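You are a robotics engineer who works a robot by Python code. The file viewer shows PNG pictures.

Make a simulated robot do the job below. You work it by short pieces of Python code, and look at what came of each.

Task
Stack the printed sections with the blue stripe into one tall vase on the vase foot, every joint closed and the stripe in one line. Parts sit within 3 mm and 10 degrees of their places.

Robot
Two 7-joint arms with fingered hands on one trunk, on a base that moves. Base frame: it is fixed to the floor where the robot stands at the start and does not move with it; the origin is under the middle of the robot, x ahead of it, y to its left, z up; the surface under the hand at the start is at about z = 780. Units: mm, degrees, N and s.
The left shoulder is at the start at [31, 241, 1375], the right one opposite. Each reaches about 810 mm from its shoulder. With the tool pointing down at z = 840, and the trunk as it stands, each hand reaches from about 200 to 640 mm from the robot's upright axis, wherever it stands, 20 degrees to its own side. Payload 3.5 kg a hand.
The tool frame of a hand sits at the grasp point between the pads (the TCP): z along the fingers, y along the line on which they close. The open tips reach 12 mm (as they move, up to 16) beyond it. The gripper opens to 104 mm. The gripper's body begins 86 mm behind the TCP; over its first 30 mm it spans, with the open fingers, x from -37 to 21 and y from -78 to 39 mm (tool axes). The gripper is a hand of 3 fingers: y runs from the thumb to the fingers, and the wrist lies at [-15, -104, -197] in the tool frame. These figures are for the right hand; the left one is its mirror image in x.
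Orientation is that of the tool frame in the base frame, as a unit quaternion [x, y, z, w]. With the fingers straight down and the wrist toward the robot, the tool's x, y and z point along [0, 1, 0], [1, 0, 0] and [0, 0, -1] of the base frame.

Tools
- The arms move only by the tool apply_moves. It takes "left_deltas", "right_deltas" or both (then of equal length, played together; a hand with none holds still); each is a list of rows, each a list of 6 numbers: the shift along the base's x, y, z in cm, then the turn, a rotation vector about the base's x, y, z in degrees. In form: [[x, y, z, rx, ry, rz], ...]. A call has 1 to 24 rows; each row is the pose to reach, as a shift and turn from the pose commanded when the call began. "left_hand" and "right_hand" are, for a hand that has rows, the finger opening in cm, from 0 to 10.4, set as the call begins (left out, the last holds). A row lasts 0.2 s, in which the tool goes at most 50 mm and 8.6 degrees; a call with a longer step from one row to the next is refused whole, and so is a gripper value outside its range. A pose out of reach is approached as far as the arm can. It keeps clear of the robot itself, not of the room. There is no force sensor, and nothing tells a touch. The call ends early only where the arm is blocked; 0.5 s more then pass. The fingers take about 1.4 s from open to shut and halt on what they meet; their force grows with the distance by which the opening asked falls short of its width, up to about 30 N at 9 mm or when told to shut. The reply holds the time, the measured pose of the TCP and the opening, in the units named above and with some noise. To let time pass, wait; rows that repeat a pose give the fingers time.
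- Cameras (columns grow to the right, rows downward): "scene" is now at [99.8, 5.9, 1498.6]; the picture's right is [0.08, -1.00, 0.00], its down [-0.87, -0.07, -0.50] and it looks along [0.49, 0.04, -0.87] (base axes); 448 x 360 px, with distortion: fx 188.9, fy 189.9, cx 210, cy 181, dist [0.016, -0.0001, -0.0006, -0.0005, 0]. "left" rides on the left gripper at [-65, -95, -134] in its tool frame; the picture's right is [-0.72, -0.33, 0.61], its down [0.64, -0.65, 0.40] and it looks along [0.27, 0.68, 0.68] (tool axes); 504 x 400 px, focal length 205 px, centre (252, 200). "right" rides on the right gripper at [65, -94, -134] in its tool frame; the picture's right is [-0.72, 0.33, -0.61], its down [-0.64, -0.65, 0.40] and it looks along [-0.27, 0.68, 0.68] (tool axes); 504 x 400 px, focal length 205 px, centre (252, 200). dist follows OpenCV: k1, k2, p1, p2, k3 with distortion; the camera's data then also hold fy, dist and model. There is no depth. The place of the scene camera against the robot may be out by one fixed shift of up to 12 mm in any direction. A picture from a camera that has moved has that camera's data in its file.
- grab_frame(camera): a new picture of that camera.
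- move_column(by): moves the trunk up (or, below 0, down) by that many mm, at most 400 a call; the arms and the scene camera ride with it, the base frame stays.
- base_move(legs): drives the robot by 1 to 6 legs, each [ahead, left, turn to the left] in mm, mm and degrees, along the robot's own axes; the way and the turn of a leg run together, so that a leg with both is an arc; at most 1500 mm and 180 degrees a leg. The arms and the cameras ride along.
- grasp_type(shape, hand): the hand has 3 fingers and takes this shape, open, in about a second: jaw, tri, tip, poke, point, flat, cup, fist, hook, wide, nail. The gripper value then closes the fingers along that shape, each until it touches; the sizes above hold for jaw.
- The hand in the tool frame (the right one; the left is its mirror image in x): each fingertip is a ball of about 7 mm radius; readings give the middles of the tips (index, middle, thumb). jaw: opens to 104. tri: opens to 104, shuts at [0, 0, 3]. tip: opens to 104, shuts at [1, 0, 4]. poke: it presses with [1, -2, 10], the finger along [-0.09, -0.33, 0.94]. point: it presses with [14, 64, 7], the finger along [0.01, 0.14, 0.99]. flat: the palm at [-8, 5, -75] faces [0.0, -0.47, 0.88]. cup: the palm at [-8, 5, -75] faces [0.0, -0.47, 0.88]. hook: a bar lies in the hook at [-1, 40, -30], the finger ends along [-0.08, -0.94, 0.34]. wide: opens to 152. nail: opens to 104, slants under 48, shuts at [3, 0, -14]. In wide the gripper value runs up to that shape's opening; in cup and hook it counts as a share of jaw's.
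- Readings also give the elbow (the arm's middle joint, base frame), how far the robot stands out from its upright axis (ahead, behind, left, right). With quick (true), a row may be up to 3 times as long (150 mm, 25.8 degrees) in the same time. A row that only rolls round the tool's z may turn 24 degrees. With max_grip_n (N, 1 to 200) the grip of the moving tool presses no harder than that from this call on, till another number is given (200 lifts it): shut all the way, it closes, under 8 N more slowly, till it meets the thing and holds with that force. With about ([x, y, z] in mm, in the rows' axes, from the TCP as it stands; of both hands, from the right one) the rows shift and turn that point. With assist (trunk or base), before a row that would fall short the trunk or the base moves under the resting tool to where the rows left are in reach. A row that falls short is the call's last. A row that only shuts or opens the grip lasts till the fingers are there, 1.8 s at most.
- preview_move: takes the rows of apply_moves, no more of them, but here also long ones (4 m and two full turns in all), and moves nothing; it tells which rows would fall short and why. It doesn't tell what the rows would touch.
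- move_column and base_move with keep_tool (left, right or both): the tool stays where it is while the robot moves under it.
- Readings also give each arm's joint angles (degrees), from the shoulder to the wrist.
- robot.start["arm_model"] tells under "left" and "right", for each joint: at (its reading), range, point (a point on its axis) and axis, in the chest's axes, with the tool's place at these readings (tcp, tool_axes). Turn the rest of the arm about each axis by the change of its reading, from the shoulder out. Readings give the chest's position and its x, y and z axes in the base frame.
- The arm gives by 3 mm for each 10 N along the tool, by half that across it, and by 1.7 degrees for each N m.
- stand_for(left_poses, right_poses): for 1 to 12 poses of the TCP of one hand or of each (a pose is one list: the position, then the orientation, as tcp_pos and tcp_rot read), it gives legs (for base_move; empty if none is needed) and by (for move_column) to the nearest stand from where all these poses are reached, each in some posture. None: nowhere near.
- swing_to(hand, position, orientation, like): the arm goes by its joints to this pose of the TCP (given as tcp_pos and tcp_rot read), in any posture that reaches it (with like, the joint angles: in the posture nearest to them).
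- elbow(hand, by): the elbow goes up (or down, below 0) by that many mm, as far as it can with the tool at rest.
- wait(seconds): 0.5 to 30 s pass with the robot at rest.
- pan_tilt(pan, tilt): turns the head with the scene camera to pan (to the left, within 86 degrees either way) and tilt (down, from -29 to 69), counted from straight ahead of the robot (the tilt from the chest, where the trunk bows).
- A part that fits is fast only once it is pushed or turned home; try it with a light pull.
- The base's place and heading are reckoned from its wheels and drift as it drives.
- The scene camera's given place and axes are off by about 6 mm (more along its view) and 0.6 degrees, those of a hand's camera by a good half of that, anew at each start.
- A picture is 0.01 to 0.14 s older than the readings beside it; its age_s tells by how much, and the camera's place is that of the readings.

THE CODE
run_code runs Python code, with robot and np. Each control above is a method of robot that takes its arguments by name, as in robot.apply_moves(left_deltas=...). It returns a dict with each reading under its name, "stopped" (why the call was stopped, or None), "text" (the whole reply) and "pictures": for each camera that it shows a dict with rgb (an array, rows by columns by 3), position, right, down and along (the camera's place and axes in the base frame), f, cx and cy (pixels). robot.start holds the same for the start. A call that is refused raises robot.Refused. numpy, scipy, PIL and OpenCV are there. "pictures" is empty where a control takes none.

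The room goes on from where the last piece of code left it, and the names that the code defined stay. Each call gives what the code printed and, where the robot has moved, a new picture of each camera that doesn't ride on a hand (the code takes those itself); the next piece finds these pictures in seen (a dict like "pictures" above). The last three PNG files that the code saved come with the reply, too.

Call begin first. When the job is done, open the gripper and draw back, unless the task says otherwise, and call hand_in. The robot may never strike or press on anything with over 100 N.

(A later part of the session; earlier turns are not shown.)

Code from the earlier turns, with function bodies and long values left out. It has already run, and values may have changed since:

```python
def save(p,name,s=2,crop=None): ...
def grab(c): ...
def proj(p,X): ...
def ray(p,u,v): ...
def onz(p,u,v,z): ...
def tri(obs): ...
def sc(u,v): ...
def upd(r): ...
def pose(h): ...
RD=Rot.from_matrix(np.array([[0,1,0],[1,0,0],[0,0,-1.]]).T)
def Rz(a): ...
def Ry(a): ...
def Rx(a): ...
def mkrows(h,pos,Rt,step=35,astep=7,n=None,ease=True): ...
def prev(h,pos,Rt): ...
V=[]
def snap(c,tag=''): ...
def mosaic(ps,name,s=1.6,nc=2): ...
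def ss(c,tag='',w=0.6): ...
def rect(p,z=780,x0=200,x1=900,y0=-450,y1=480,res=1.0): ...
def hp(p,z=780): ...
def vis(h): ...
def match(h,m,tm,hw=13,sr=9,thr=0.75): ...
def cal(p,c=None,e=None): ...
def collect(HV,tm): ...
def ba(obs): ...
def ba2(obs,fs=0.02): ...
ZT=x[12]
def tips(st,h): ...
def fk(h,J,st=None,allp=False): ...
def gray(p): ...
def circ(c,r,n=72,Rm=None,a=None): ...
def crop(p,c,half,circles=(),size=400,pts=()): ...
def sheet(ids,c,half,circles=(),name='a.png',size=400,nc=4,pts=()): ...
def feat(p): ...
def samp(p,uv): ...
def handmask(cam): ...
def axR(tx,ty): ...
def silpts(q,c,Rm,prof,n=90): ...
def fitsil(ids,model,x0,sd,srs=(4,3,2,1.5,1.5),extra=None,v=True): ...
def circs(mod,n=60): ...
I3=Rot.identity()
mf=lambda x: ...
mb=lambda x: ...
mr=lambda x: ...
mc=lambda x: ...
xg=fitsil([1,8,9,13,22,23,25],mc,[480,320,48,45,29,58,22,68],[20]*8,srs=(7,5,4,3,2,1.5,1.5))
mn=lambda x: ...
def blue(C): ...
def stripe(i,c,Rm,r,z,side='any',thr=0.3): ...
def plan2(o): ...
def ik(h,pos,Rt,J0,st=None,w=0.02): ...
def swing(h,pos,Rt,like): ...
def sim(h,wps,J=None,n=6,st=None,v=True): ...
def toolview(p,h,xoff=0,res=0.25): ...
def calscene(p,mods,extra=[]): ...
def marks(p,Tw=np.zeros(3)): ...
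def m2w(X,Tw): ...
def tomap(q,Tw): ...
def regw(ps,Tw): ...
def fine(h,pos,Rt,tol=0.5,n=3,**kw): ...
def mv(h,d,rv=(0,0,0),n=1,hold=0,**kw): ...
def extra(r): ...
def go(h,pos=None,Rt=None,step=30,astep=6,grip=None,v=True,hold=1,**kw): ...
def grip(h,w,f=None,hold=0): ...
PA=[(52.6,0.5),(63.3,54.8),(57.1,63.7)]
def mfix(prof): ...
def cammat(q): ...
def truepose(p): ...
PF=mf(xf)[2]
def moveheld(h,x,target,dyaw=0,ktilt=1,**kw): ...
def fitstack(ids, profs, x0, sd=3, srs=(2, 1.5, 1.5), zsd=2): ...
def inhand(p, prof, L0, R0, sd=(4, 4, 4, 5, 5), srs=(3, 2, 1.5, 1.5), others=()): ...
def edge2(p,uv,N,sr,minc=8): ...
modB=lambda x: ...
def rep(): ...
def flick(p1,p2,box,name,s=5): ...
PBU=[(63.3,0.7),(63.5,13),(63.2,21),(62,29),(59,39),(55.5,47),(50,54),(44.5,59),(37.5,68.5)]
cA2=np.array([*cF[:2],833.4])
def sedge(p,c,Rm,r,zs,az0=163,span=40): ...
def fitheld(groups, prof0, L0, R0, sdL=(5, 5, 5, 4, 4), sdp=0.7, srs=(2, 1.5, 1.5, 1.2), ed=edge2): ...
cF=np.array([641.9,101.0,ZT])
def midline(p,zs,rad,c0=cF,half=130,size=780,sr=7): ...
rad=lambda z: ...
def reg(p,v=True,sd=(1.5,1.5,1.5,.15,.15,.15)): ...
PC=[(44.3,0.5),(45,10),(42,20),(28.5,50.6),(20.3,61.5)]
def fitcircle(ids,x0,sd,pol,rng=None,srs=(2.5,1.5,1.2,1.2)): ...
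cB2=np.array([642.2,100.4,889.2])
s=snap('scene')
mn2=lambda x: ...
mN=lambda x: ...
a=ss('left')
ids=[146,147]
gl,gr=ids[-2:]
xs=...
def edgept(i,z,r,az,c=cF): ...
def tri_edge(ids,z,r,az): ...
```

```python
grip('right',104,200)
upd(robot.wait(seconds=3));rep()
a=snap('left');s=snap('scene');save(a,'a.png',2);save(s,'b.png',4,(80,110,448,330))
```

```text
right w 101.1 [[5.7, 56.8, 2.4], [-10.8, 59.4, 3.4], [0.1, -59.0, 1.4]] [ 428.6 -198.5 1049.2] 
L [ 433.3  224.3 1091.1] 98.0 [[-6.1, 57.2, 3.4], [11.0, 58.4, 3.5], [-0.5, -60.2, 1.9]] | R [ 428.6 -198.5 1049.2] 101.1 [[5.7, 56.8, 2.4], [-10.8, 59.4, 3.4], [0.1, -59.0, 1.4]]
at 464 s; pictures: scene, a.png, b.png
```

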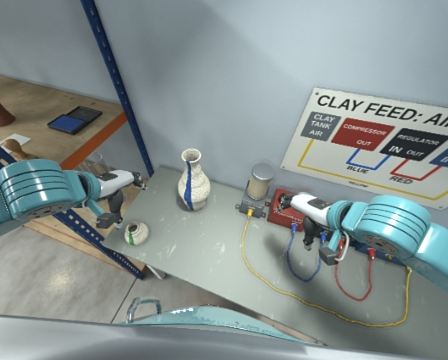

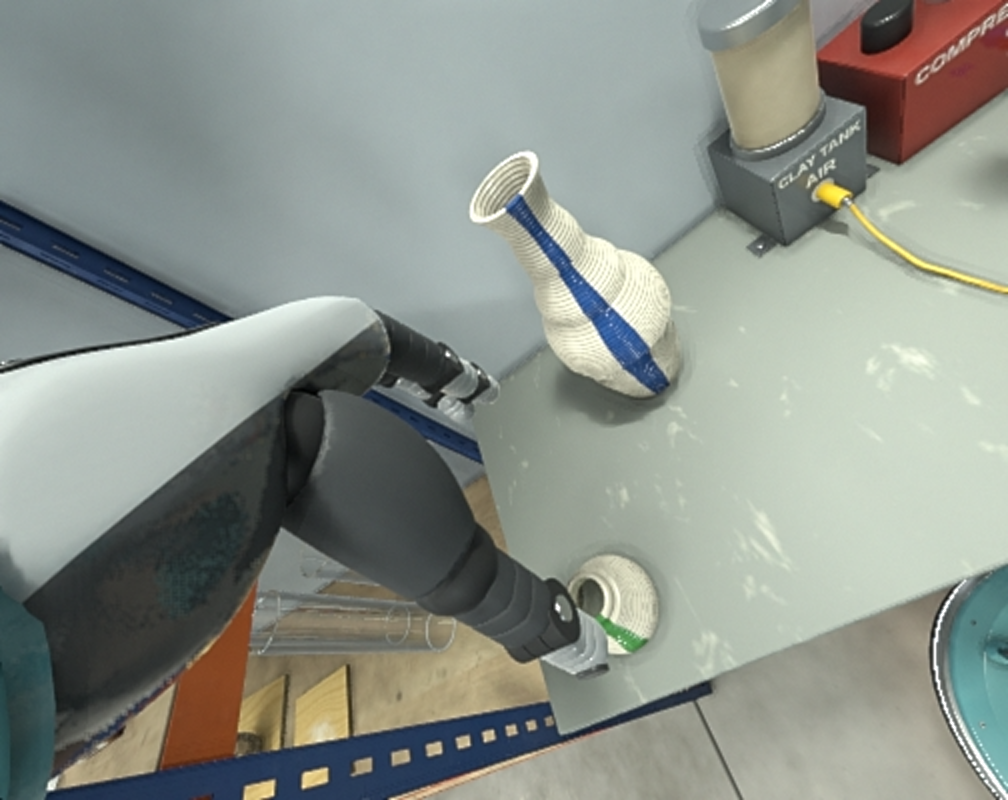

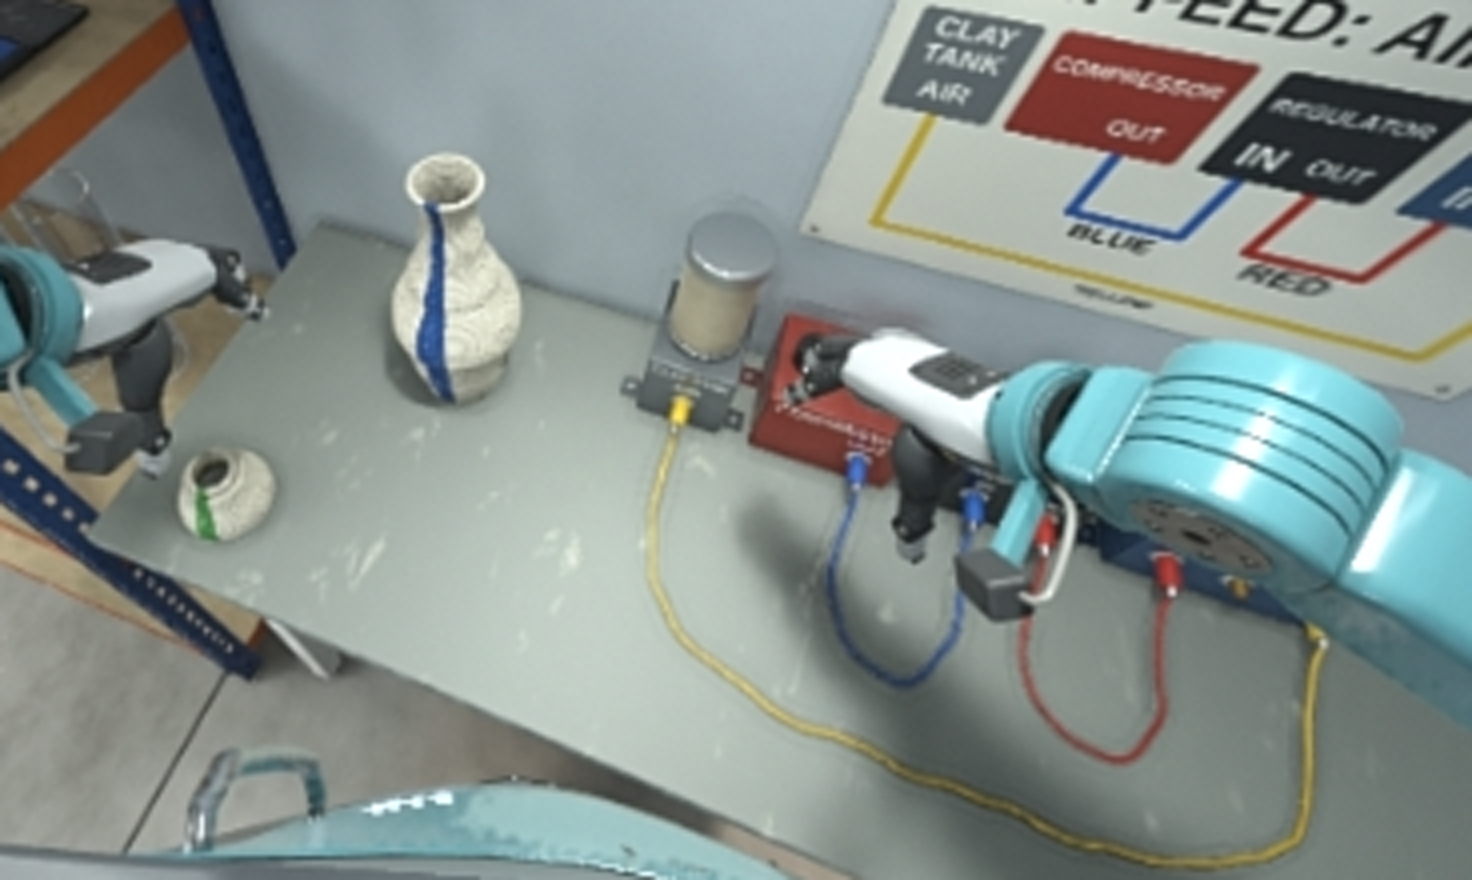

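Request:
hand_in()

```text
Handed in.
```

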